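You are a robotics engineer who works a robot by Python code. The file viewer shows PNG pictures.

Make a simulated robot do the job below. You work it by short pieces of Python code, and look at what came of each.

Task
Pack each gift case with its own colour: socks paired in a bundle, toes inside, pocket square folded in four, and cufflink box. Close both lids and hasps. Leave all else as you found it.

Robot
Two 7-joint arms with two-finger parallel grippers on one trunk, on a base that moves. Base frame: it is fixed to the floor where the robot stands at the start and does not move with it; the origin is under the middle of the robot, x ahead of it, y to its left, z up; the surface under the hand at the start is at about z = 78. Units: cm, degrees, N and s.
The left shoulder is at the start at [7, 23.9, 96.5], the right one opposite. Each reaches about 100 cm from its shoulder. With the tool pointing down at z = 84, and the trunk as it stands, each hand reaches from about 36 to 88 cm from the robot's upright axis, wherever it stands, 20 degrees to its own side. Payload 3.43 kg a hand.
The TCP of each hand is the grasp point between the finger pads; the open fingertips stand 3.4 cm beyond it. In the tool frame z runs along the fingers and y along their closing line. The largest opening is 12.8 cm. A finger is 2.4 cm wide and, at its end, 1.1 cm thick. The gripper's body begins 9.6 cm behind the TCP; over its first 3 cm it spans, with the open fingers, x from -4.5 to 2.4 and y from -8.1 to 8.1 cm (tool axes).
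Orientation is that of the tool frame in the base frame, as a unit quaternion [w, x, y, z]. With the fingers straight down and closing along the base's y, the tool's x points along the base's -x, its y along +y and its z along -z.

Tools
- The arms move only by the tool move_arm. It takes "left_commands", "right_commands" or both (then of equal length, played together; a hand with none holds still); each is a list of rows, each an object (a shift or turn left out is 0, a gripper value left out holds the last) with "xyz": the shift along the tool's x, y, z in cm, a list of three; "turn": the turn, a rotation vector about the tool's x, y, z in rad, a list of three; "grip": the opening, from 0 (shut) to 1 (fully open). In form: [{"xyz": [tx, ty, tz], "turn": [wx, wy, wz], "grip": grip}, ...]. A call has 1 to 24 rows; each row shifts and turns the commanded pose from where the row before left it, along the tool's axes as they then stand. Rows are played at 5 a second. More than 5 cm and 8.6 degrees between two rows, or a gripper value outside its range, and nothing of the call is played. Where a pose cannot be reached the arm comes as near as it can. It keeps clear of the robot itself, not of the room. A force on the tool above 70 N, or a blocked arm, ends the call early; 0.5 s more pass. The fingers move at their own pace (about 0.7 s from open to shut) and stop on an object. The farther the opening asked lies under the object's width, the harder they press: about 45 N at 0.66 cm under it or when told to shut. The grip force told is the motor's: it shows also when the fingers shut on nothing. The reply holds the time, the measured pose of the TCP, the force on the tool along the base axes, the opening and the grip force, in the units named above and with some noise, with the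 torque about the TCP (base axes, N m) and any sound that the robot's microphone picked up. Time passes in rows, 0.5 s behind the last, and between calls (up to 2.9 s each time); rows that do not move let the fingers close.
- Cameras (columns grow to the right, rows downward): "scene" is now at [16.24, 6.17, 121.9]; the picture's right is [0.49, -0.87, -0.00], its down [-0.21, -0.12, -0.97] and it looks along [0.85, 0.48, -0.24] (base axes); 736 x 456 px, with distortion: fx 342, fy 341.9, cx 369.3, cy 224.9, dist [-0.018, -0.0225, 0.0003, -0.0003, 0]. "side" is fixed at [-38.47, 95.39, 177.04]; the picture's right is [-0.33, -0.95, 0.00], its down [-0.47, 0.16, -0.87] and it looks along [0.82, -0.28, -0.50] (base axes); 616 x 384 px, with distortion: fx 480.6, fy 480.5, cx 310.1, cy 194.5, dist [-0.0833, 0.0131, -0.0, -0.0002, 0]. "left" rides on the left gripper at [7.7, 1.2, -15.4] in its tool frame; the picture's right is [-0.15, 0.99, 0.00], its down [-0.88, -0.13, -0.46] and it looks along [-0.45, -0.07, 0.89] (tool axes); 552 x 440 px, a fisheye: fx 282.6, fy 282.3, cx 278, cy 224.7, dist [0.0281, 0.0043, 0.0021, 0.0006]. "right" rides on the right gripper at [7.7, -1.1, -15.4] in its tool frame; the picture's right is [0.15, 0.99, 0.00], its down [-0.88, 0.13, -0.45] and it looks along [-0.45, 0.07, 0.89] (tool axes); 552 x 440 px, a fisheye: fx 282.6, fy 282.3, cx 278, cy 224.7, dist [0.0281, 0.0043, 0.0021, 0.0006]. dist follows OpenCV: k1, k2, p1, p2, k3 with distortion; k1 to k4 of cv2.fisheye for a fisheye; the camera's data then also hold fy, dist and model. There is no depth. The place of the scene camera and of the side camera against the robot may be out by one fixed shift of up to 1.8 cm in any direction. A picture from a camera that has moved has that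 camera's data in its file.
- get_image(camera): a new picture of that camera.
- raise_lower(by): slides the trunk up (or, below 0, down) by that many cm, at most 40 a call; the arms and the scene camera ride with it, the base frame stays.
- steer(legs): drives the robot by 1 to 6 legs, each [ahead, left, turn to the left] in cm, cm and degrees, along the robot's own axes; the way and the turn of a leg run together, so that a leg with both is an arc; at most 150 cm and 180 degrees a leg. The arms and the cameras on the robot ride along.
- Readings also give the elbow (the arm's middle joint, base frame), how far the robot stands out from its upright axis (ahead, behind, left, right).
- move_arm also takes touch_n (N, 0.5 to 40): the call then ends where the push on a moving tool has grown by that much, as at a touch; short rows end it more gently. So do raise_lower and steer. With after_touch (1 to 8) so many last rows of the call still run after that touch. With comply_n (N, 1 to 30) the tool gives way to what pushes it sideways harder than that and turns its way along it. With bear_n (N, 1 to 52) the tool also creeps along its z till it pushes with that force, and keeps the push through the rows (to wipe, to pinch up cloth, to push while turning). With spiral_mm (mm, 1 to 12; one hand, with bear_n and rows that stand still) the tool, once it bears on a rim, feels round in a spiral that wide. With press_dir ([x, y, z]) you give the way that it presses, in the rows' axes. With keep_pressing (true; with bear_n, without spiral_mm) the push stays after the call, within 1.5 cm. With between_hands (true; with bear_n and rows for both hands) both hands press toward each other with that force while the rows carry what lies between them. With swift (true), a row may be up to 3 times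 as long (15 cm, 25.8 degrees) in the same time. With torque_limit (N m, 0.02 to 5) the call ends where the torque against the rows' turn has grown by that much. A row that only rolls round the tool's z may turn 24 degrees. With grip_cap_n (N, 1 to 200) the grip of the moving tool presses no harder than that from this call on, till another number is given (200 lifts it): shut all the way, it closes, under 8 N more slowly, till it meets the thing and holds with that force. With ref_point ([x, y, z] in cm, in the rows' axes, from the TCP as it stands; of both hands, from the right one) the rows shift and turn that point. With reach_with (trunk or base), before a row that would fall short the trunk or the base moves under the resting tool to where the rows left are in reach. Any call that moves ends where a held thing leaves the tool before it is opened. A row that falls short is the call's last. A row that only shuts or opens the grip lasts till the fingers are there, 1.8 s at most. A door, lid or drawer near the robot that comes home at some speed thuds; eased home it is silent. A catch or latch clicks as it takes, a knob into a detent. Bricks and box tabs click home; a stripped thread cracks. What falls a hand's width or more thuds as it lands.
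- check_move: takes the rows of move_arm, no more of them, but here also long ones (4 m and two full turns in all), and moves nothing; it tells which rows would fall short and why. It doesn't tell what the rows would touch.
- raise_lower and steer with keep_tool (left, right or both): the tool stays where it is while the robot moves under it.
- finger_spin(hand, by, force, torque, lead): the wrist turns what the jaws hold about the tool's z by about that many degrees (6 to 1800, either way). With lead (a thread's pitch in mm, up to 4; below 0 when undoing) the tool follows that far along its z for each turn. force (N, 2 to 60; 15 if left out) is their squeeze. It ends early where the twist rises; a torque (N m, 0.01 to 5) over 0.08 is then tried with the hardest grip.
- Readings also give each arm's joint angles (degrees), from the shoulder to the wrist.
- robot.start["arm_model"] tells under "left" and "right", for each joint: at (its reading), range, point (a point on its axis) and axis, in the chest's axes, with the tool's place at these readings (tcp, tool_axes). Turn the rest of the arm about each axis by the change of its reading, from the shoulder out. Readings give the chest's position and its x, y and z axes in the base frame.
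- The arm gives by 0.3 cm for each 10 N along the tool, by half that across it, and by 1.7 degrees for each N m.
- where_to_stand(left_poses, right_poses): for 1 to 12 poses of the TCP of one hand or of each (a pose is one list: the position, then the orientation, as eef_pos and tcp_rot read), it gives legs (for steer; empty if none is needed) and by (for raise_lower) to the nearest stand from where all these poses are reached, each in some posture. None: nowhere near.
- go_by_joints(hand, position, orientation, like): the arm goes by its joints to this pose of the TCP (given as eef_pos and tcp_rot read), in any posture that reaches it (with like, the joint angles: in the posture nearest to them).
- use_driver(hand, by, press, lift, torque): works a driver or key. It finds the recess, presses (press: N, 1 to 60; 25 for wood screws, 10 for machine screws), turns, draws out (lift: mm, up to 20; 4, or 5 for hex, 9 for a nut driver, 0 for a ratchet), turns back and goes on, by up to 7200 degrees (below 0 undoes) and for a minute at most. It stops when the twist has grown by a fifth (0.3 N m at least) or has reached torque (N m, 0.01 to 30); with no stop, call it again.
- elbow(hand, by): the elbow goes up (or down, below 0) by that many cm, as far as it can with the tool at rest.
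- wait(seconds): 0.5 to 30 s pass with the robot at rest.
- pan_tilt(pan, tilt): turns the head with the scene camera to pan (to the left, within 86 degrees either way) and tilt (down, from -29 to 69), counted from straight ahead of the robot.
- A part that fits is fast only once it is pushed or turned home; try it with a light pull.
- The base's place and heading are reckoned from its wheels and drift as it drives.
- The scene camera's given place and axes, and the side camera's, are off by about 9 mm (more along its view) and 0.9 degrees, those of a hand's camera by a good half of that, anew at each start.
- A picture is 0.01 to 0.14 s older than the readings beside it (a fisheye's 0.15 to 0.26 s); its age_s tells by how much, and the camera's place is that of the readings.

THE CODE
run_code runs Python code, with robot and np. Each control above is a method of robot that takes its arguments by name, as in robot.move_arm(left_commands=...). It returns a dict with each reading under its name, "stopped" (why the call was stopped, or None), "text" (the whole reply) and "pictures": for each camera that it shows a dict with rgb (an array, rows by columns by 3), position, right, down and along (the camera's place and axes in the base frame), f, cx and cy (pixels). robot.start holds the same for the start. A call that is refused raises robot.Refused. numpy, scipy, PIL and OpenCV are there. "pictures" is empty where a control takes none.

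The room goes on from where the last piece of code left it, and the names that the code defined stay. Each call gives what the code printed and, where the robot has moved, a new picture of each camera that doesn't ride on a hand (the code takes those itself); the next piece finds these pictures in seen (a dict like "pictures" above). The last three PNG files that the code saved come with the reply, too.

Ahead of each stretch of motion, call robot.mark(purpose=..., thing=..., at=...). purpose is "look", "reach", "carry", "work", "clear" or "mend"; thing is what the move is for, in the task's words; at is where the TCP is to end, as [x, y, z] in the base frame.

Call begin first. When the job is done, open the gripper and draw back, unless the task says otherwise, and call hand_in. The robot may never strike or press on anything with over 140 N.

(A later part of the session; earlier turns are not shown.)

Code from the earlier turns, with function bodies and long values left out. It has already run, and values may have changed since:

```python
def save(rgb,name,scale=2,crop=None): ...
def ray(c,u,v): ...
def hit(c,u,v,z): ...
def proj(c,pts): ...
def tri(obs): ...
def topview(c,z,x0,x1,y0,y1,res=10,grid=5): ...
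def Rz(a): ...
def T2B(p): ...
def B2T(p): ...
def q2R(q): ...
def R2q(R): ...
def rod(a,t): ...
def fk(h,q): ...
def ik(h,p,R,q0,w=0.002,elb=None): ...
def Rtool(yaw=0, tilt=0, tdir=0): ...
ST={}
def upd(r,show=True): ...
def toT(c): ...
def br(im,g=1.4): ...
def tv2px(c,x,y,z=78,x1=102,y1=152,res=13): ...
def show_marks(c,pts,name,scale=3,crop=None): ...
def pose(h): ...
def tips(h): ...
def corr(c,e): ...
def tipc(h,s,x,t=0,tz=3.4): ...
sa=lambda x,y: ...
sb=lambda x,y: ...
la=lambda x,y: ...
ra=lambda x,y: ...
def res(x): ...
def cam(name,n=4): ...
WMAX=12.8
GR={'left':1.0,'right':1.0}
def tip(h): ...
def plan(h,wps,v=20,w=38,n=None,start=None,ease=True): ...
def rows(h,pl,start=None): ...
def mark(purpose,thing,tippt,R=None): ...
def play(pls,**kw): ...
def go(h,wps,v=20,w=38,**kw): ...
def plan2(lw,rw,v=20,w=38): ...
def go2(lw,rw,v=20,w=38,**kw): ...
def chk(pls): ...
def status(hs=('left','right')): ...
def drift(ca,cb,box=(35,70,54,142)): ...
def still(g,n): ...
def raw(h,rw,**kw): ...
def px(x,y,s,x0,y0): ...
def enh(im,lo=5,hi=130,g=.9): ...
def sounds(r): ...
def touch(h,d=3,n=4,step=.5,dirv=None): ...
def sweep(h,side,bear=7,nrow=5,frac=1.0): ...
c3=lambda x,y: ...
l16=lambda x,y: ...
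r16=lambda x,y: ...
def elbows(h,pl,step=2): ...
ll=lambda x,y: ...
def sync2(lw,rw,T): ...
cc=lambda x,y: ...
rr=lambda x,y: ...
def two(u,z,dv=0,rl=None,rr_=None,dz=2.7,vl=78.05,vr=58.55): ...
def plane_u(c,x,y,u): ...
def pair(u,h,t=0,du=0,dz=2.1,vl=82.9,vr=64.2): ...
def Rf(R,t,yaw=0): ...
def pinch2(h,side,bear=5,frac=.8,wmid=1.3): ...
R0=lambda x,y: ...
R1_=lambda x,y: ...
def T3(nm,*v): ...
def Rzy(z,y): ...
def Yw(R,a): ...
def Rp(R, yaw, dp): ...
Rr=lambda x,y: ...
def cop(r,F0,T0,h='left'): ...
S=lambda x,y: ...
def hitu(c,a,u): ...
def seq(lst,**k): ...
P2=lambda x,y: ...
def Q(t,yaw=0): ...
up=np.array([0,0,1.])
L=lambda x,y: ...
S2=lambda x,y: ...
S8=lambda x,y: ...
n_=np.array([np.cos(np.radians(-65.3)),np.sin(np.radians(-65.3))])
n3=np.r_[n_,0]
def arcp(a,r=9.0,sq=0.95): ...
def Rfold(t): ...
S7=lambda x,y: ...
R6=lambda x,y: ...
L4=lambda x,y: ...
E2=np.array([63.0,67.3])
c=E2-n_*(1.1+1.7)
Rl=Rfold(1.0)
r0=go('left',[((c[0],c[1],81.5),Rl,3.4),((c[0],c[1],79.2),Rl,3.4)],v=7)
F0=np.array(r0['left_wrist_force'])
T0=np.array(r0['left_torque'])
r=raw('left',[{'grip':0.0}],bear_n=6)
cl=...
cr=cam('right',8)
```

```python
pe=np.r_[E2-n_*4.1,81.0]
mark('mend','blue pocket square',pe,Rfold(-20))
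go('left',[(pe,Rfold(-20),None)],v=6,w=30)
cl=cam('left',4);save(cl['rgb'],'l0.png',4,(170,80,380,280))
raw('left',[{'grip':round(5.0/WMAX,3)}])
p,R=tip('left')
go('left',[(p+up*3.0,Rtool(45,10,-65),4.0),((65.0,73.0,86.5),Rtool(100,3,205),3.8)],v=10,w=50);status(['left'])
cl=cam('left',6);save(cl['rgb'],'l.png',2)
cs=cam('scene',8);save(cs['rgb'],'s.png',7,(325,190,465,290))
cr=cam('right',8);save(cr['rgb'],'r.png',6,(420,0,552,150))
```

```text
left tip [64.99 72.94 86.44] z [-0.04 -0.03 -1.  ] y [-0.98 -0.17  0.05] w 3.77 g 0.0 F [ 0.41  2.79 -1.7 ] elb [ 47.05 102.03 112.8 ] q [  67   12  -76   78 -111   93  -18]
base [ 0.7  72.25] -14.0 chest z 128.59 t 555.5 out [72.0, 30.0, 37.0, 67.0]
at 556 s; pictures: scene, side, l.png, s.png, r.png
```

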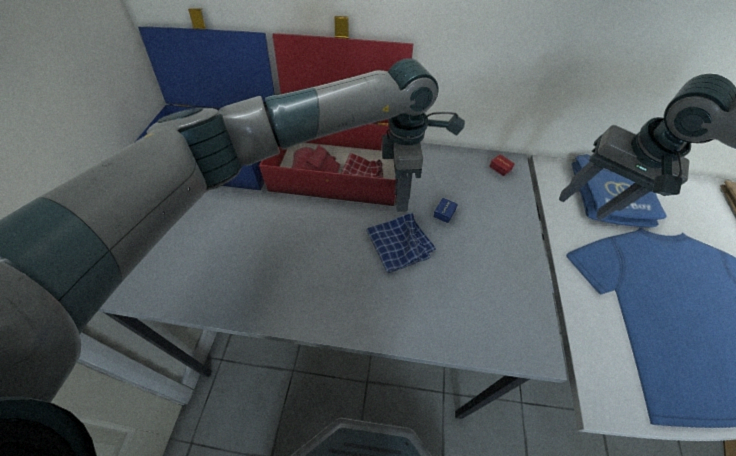

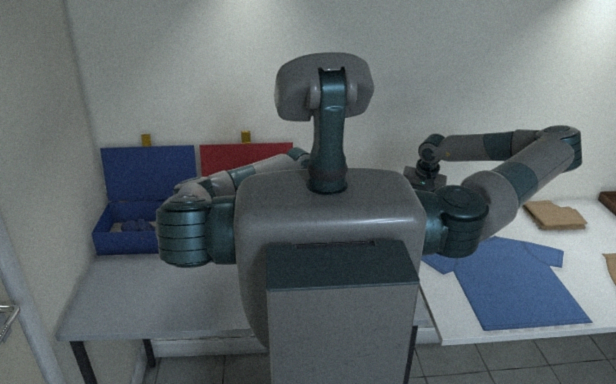

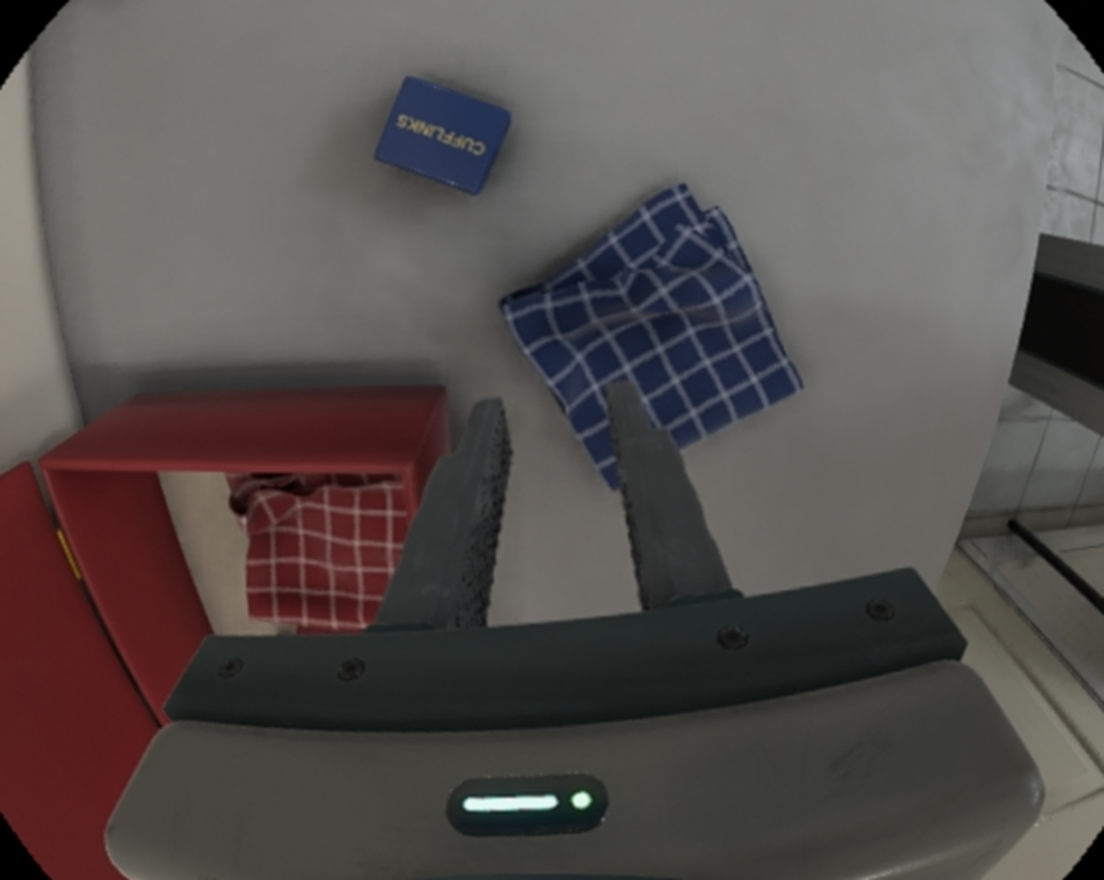

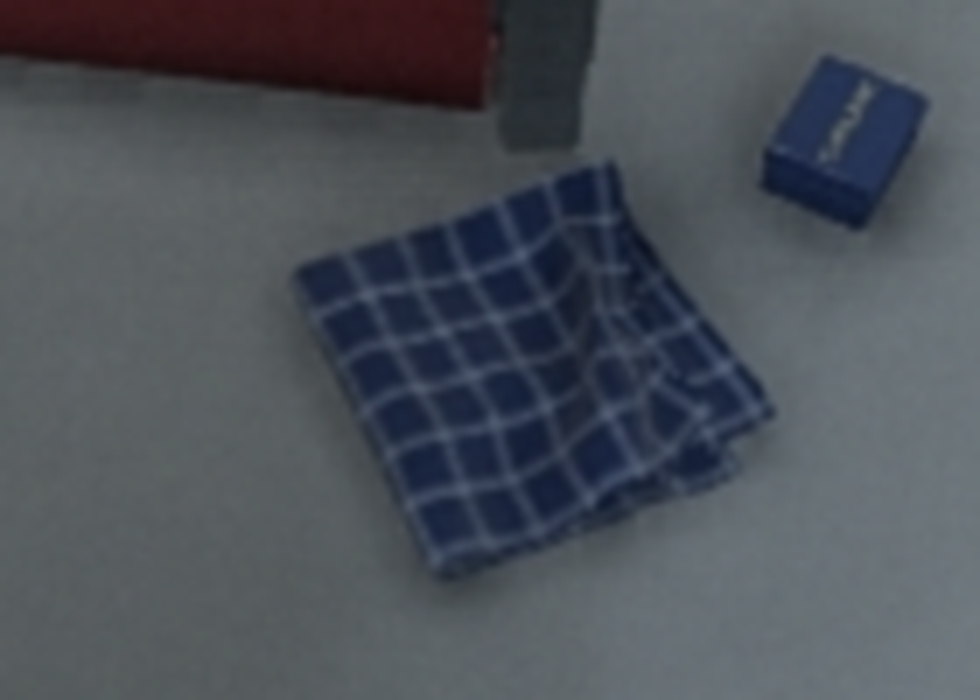

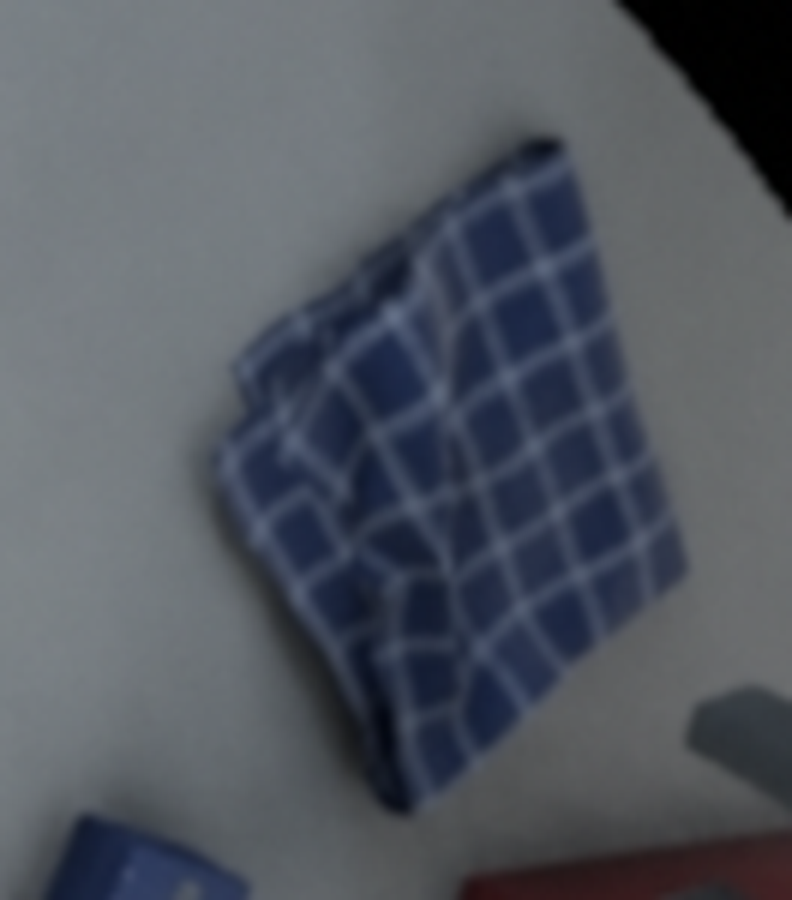

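```python
cl=cam('left',10)
save(cl['rgb'],'l.png',6,(235,80,410,255))
A,_=tri([(cl,*P2(500,303)),(cs,*S7(610,158)),(cr,*R6(402,812))]);B,_=tri([(cl,*P2(615,490)),(cs,*S7(293,272)),(cr,*R6(690,575))]);print(A,B)
print([hit(cl,*P2(*a),78.7).round(2) for a in [(500,303),(525,352),(548,385),(575,428),(600,465),(615,490)]])
print('case corner',hit(cl,*P2(446,387),78.2),hit(cl,*P2(415,465),86.9))
```

```text
[67.55 69.81 79.67] [61.53 79.94 79.45]
[array([67.59, 70.07, 78.7 ]), array([66.36, 72.54, 78.7 ]), array([65.17, 74.27, 78.7 ]), array([63.7 , 76.64, 78.7 ]), array([62.24, 78.81, 78.7 ]), array([61.3 , 80.38, 78.7 ])]
case corner [70.48 74.59 78.2 ] [70.44 74.72 86.9 ]
at 556 s; pictures: l.png
```

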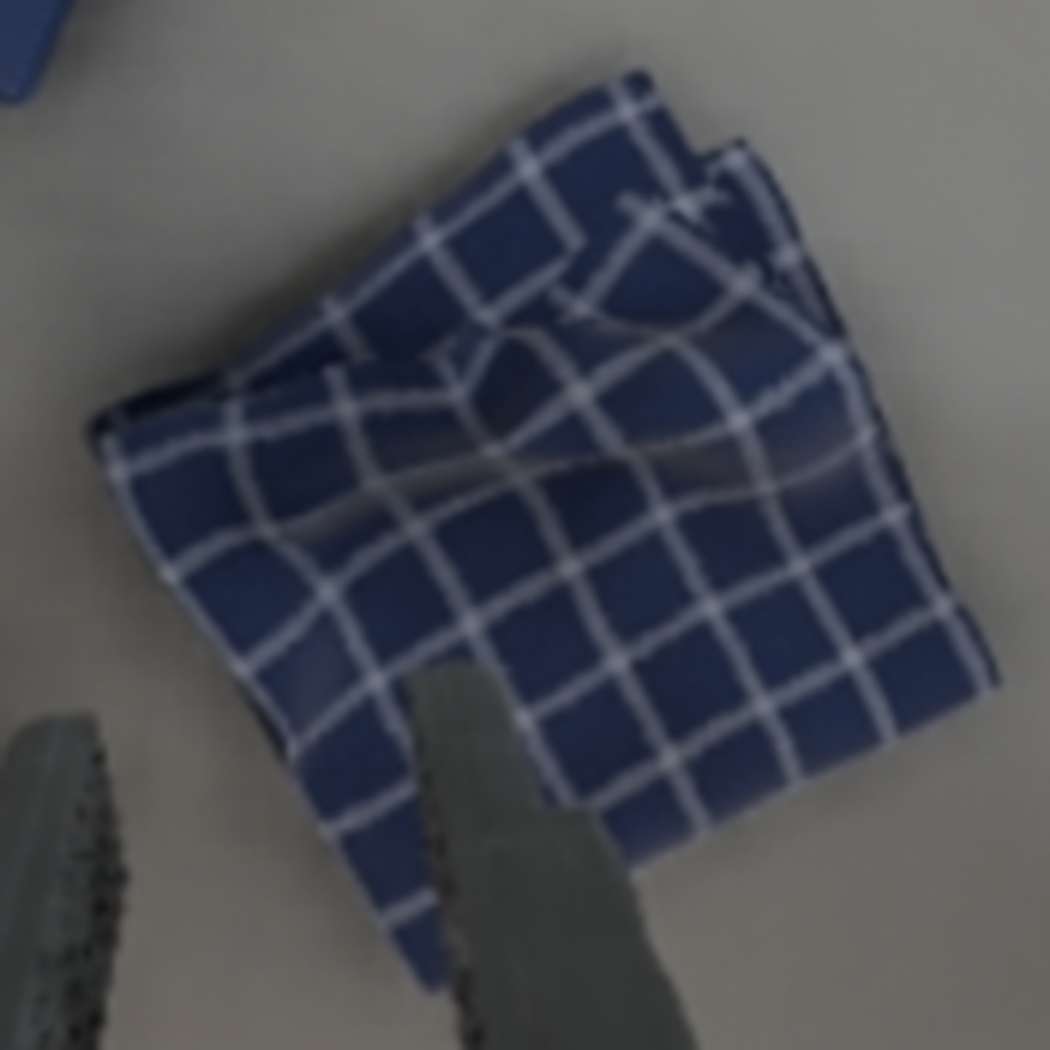

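```python
m_=np.array([np.cos(np.radians(31.3)),np.sin(np.radians(31.3))]);m3=np.r_[m_,0];Fp=np.array([64.85,74.6]);c=Fp-1.5*m_
Rl=Rtool(121.3,2.3,211.3)
mark('mend','blue pocket square',(c[0],c[1],78.3),Rl)
r0=go('left',[((c[0],c[1],82.5),Rl,3.9),((c[0],c[1],79.2),Rl,3.9)],v=9,w=45)
F0=np.array(r0['left_wrist_force']);T0=np.array(r0['left_torque'])
r=raw('left',still(GR['left'],7),bear_n=6);status(['left']);print(cop(r,F0,T0))
cl=cam('left',4);save(cl['rgb'],'l0.png',4,(190,80,400,280))
cr=cam('right',8);save(cr['rgb'],'r.png',6,(420,0,552,150))
```

```text
left tip [63.53 73.84 78.11] z [-0.04 -0.02 -1.  ] y [-0.85 -0.52  0.04] w 3.77 g 0.0 F [-1.01  5.11  9.5 ] elb [ 44.51 101.89 107.6 ] q [  59   12  -75   74 -118   89    0]
base [ 0.7  72.25] -14.0 chest z 128.63 t 558.9 out [70.0, 30.0, 37.0, 67.0]
(array([-1.8,  2.4, 11.4]), array([ 2.15, -0.09, -0.01]))
at 559 s; pictures: scene, side, l0.png, r.png
```

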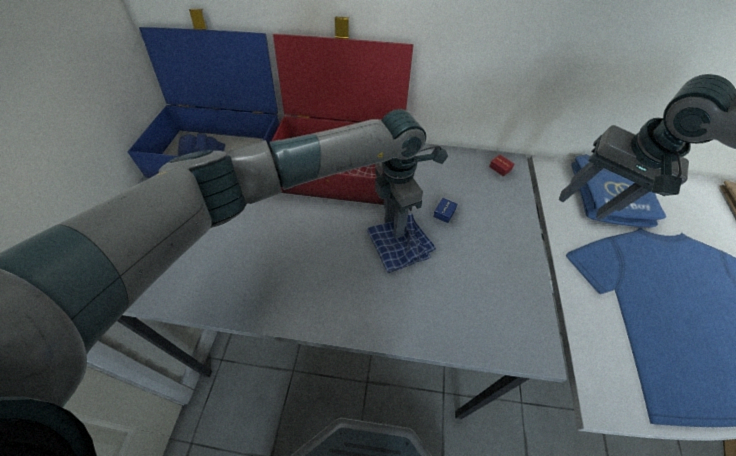

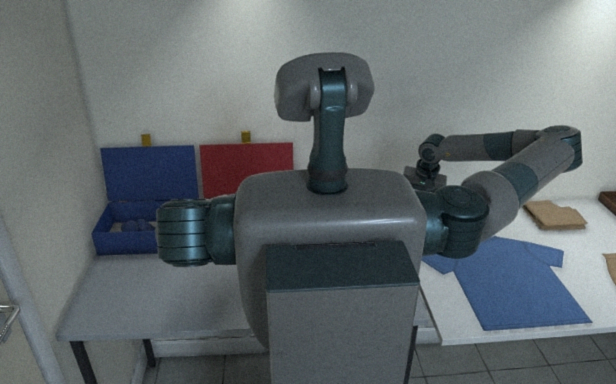

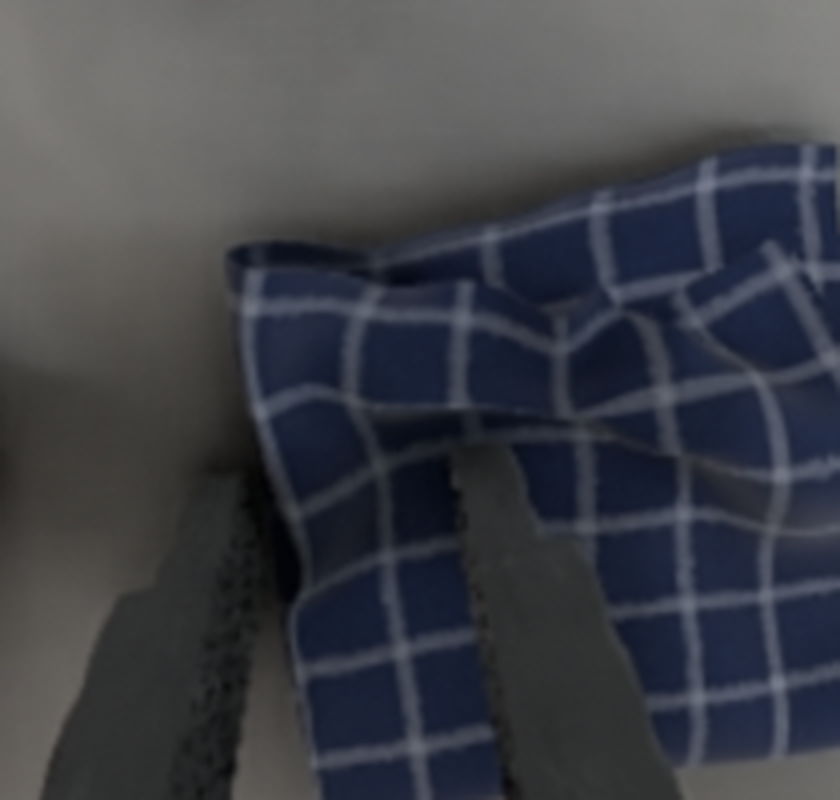

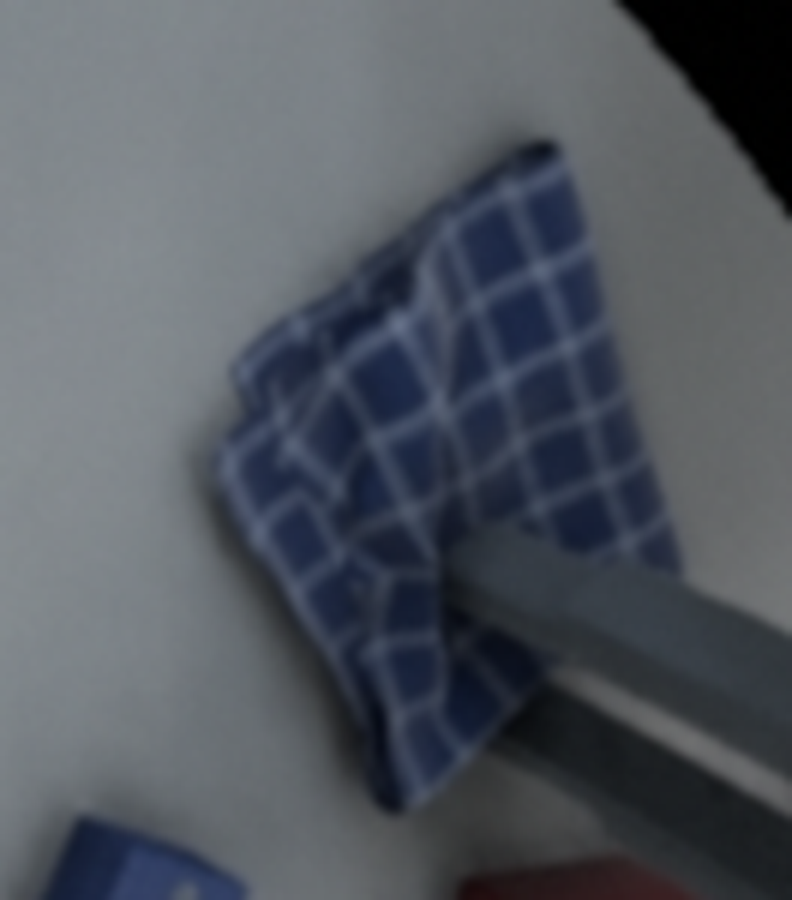

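```python
pinch2('left',+1,bear=4.5);status(['left'])
cl=cam('left',4);save(cl['rgb'],'l0.png',4,(190,80,400,280))
if ST['left_grasp_force']>35 and ST['left_width']>0.15:
    p,R=tip('left')
    mark('carry','blue pocket square',(78.2,121,79.6),Rtool(180,18,-90))
    go('left',[(p-m3*0.4+up*2.5,None,None),(p-m3*1.6+up*5.0,None,None)],v=9);status(['left'])
    cl=cam('left',4);save(cl['rgb'],'l.png',4,(190,80,400,280))
cr=cam('right',8);save(cr['rgb'],'r.png',6,(420,0,552,150))
```

```text
left tip [62.75 73.3  78.18] z [-0.03 -0.02 -1.  ] y [-0.85 -0.52  0.04] w 0.31 g 9.7 F [1.9  4.62 3.  ] elb [ 44.38 101.96 107.4 ] q [  59   12  -76   77 -119   89    2]
base [ 0.7  72.25] -14.0 chest z 128.62 t 565.7 out [70.0, 30.0, 37.0, 67.0]
at 566 s; pictures: scene, side, l0.png, r.png
```

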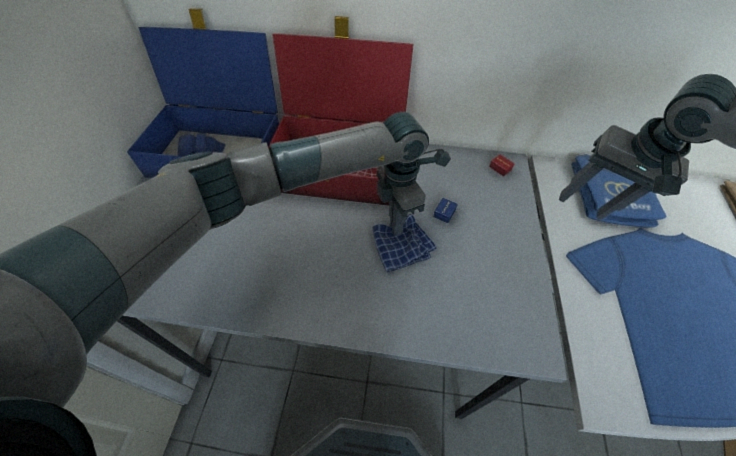

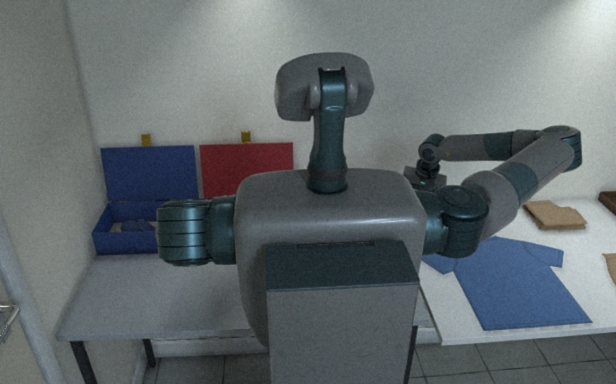

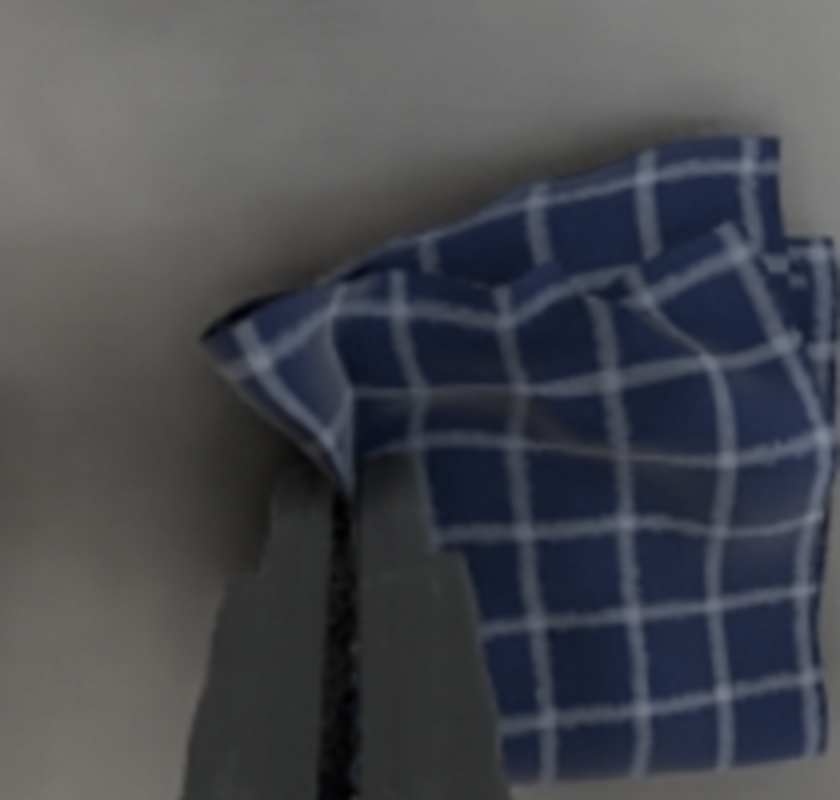

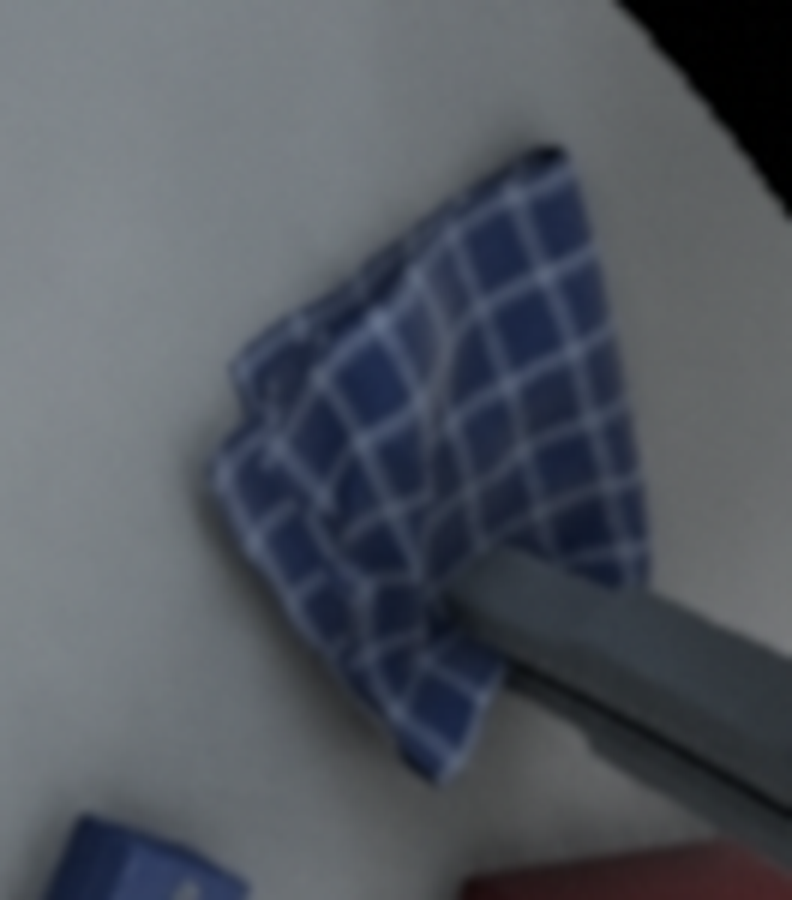

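```python
r=raw('left',[{'grip':round(1.25/WMAX,3)}]);r=raw('left',[{'grip':0.0}]);status(['left'])
cl=cam('left',4);save(cl['rgb'],'l0.png',4,(190,80,400,280))
if ST['left_grasp_force']>35 and ST['left_width']>0.15:
    p,R=tip('left')
    mark('carry','blue pocket square',(78.2,121,79.6),Rtool(180,18,-90))
    go('left',[(p-m3*0.4+up*2.5,None,None),(p-m3*1.8+up*5.5,None,None)],v=9);status(['left'])
    cl=cam('left',4);save(cl['rgb'],'l.png',4,(190,80,400,280))
cr=cam('right',8);save(cr['rgb'],'r.png',6,(420,0,552,150))
```

```text
left tip [62.68 73.3  78.26] z [-0.04 -0.02 -1.  ] y [-0.85 -0.52  0.04] w 0.24 g 45.0 F [ 0.7   3.28 -1.2 ] elb [ 44.48 101.99 107.5 ] q [  59   12  -76   77 -119   90    2]
base [ 0.7  72.25] -14.0 chest z 128.63 t 572.5 out [70.0, 30.0, 37.0, 67.0]
left tip [61.14 72.36 83.41] z [-0.04 -0.02 -1.  ] y [-0.85 -0.52  0.04] w 0.24 g 44.7 F [ 1.14  3.6  -2.6 ] elb [ 45.35 102.62 109.3 ] q [  62   12  -74   84 -116   95    8]
base [ 0.7  72.25] -14.0 chest z 128.63 t 574.0 out [68.0, 30.0, 38.0, 67.0]
at 574 s; pictures: scene, side, l0.png, l.png, r.png
```

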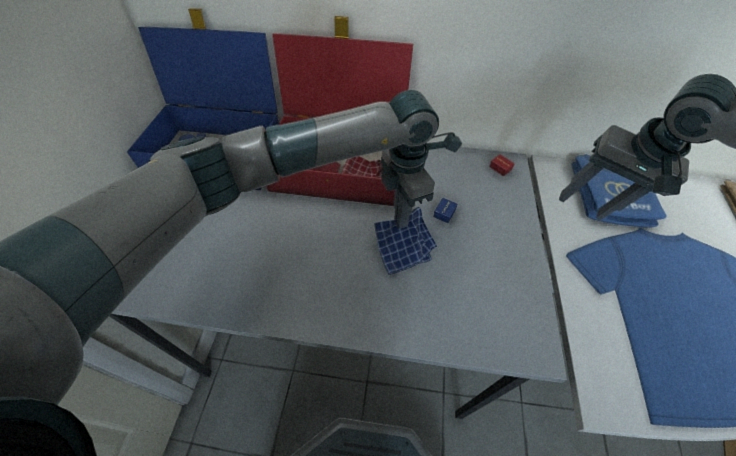

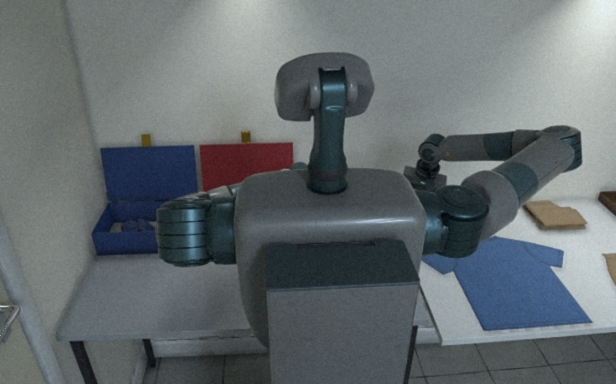

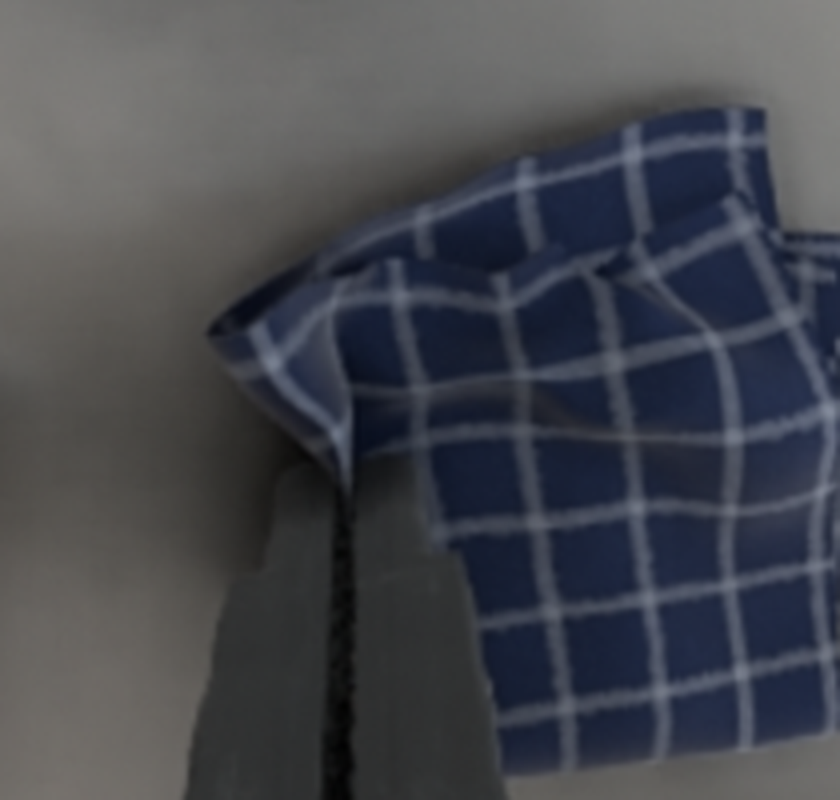

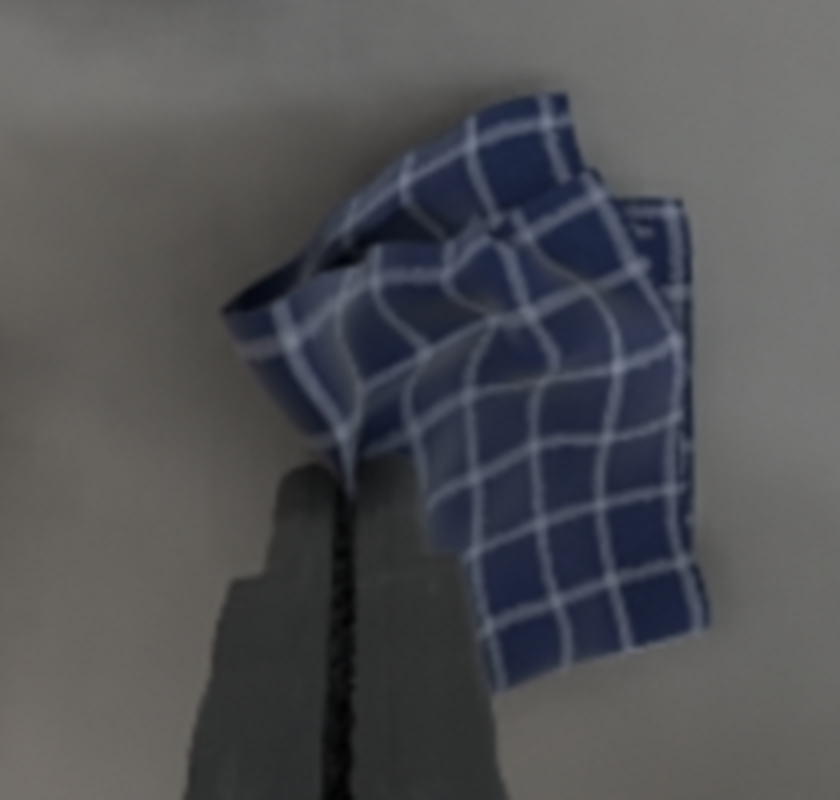

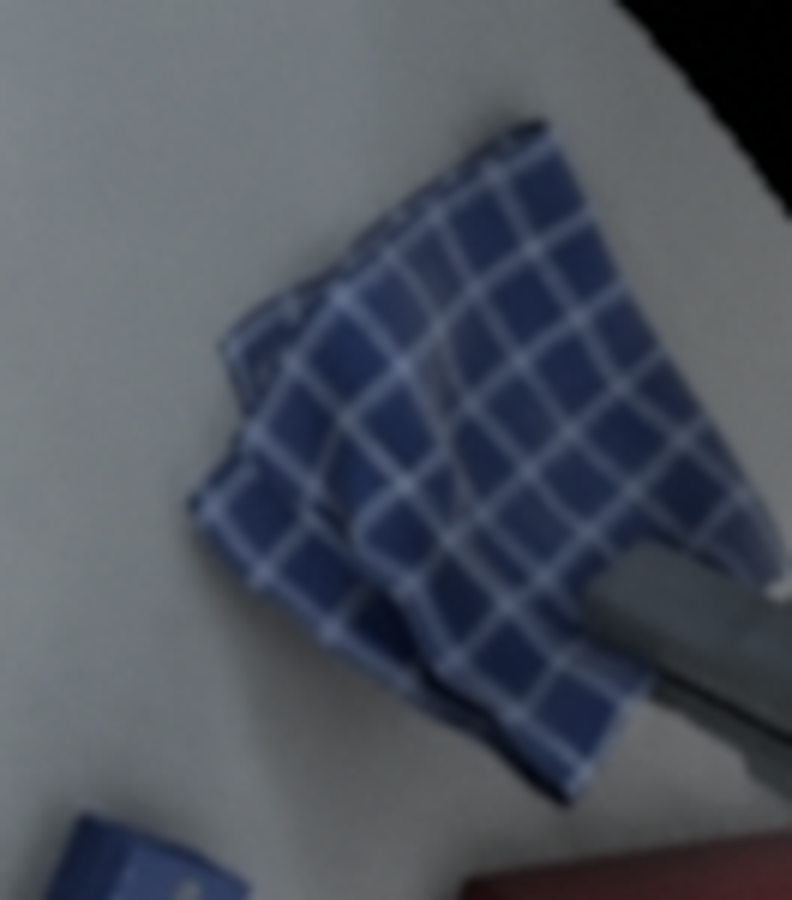

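```python
p,R=tip('left')
go('left',[(p-m3*2.2+up*3.2,None,None),(p-m3*3.0+up*7.5+np.array([0,1.5,0]),Rtool(130,0,0),None)],v=10);status(['left'])
cl=cam('left',4);save(cl['rgb'],'l.png',4,(170,80,380,280))
cs=cam('scene',8);save(cs['rgb'],'s.png',7,(325,180,465,280))
cr=cam('right',8);save(cr['rgb'],'r.png',6,(420,0,552,150))
```

```text
left tip [58.52 72.31 90.92] z [ 0.  0. -1.] y [-0.77 -0.64 -0.  ] w 0.24 g 45.1 F [ 1.16  3.91 -2.5 ] elb [ 46.77 103.92 113.  ] q [  67   14  -74   95 -112  101   26]
base [ 0.7  72.25] -14.0 chest z 128.64 t 575.8 out [64.0, 30.0, 38.0, 67.0]
at 577 s; pictures: scene, side, l.png, s.png, r.png
```

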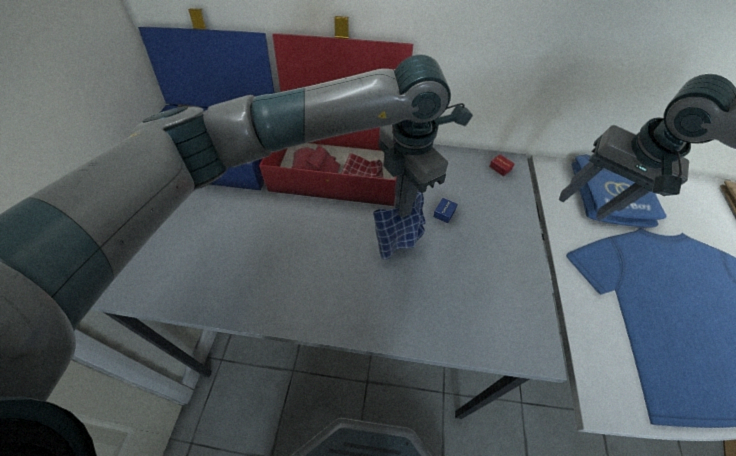

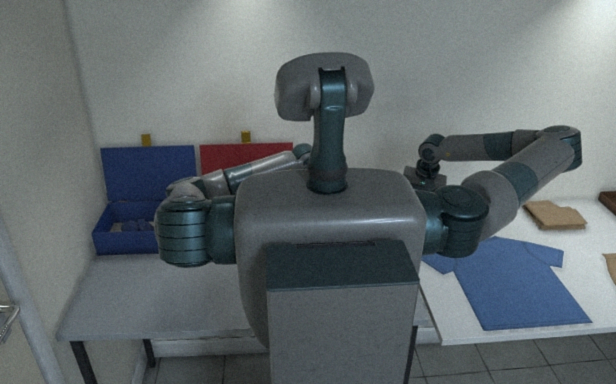

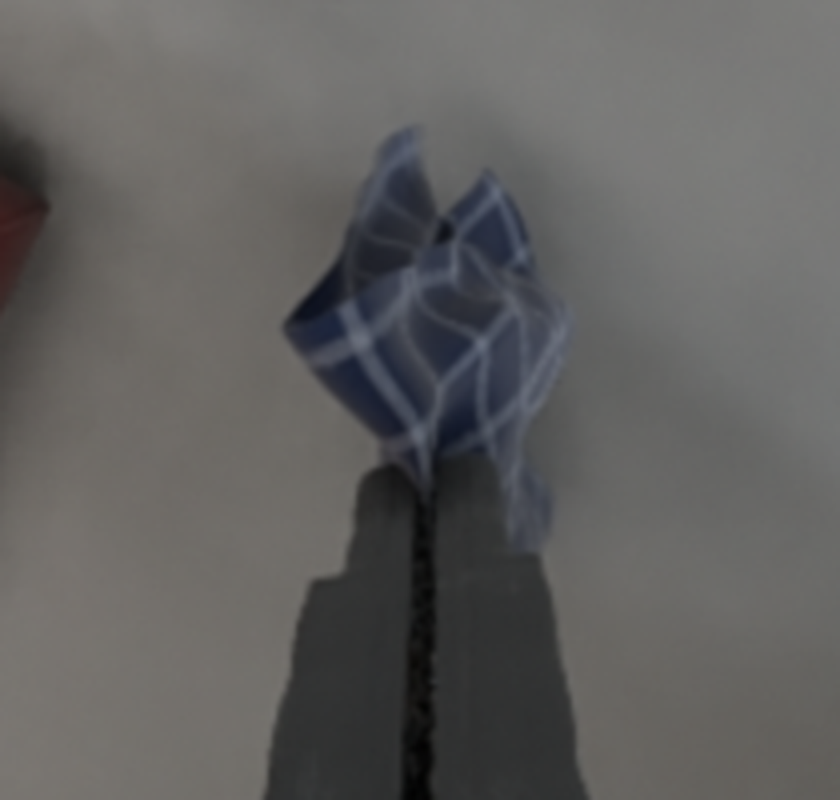

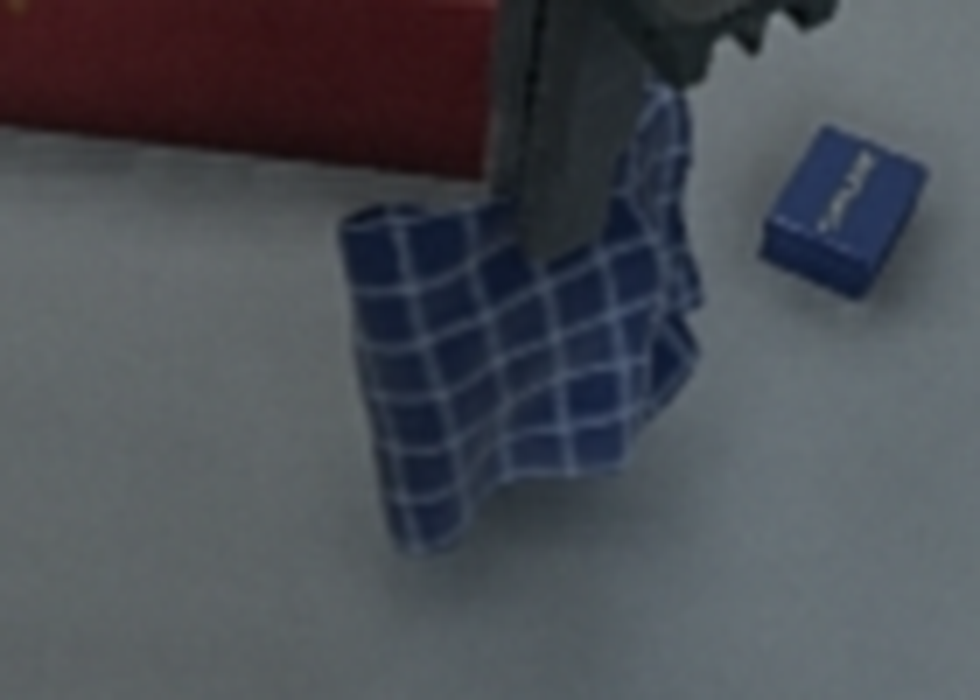

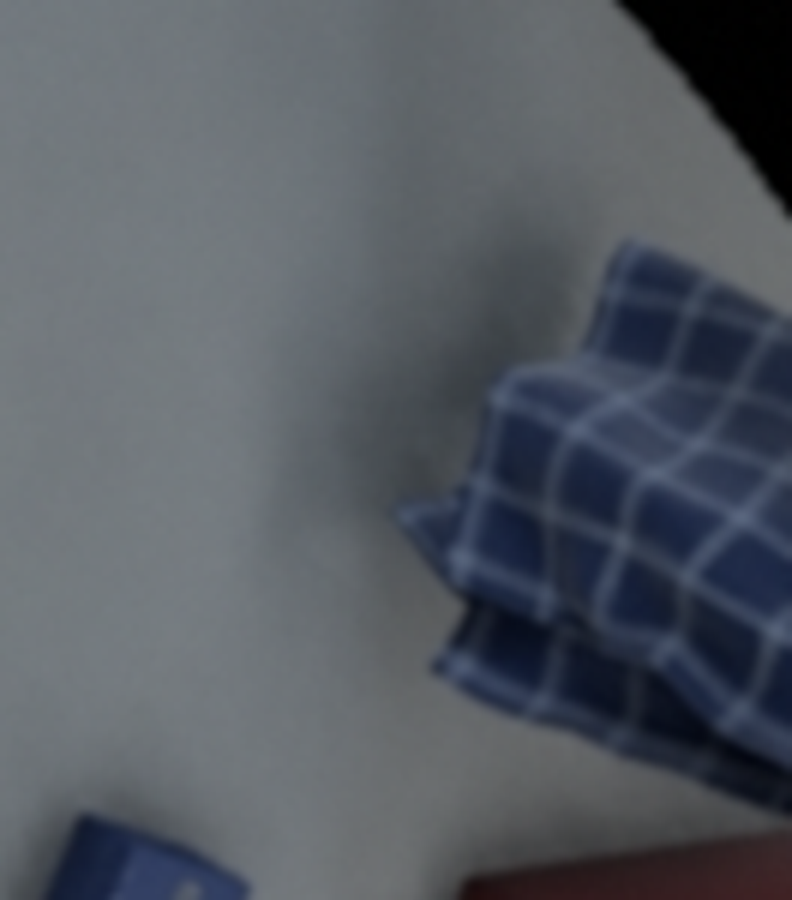

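```python
mark('carry','blue pocket square',(78.2,119.5,79.8),Rtool(180,18,-90))
go('left',[((60,80,100.5),Rtool(150,0,0),None)],v=14,w=30)
r=upd(robot.steer(legs=[[9,0,0]]));print(r['stopped']);status()
Rp=Rtool(180,12,-90)
wps=[((76,100,100),Rtool(172,4,-90),None),((78.2,113.2,99),Rtool(180,6,-90),None),((78.2,113.2,89.3),Rtool(180,10,-90),None),((78.2,116,85),Rtool(180,16,-90),None),((78.2,120.5,79.8),Rtool(180,20,-90),None)]
pl=plan('left',wps,v=20);r=chk({'left':pl});print(elbows('left',pl,2).round(0))
```

```text
None
left tip [ 69.04  80.1  100.35] z [ 0. -0. -1.] y [-0.5  -0.87  0.  ] w 0.24 g 45.5 F [ 1.23  4.04 -2.2 ] elb [ 56.07 111.49 122.5 ] q [ 80  25 -78 101 -98  99  44]
right tip [72.1  38.   93.79] z [ 0.19  0.08 -0.98] y [0.33 0.93 0.14] w 6.49 g 0.0 F [ 0.21  1.19 -2.4 ] elb [ 42.65  14.02 130.7 ] q [  98   57 -113  107  -98   62 -109]
base [ 9.74 72.24] -14.0 chest z 128.56 t 580.0 out [68.0, 30.0, 46.0, 67.0]
CHECK every row is in reach
[[ 56. 113. 122.   0.  80.  27. -77.  99. -98.  99.  43.]
 [ 53. 117. 122.   0.  79.  34. -76.  96. -97.  97.  40.]
 [ 51. 121. 123.   0.  78.  40. -74.  91. -96.  96.  38.]
 [ 48. 124. 123.   0.  78.  45. -73.  85. -95.  95.  32.]
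 [ 46. 127. 123.   0.  77.  49. -72.  76. -95.  94.  24.]
 [ 46. 127. 121.   0.  73.  49. -72.  73. -94.  88.  22.]
 [ 45. 126. 117.   0.  65.  48. -71.  64. -91.  81.  11.]
 [ 46. 124. 114.   0.  61.  45. -68.  47. -86.  79.  -5.]
 [ 46. 124. 114.   0.  61.  44. -67.  41. -85.  79. -10.]]
at 580 s; pictures: scene, side
```

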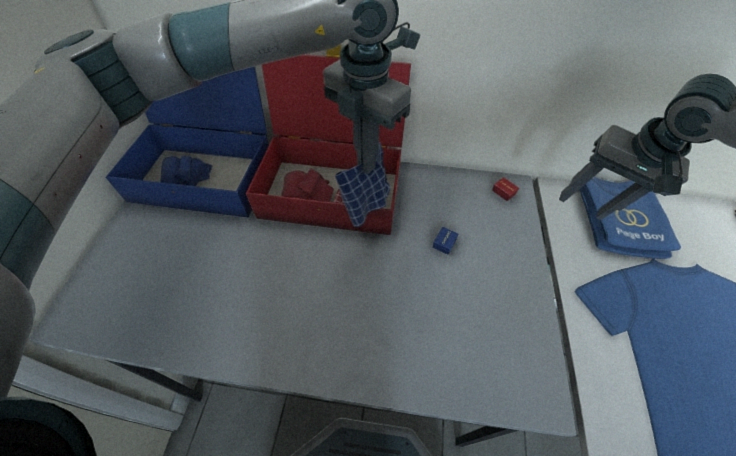

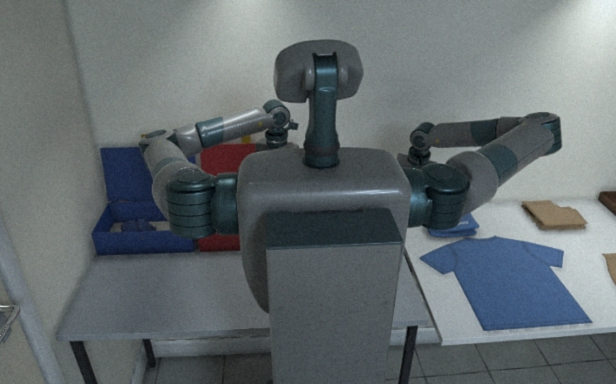

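```python
go('left',[((75,98,100.5),Rtool(170,3,-90),None),((78.0,114.0,99.0),Rtool(180,5,-90),None)],v=16);status(['left'])
cl=cam('left',6);save(cl['rgb'],'l.png',2)
cs=cam('scene',8);save(cs['rgb'],'s.png',5,(100,60,300,230))
save(topview(cl,78.55,66,96,104,134,30,2),'t.png',1)
```

```text
left tip [ 77.85 114.    99.03] z [ 0.   -0.08 -1.  ] y [-0.   -1.    0.08] w 0.24 g 45.3 F [ 1.18  3.82 -2.6 ] elb [ 45.46 127.34 123.  ] q [ 77  50 -72  77 -96  94  25]
base [ 9.74 72.25] -14.0 chest z 128.57 t 584.8 out [79.0, 30.0, 63.0, 67.0]
at 585 s; pictures: scene, side, l.png, s.png, t.png
```

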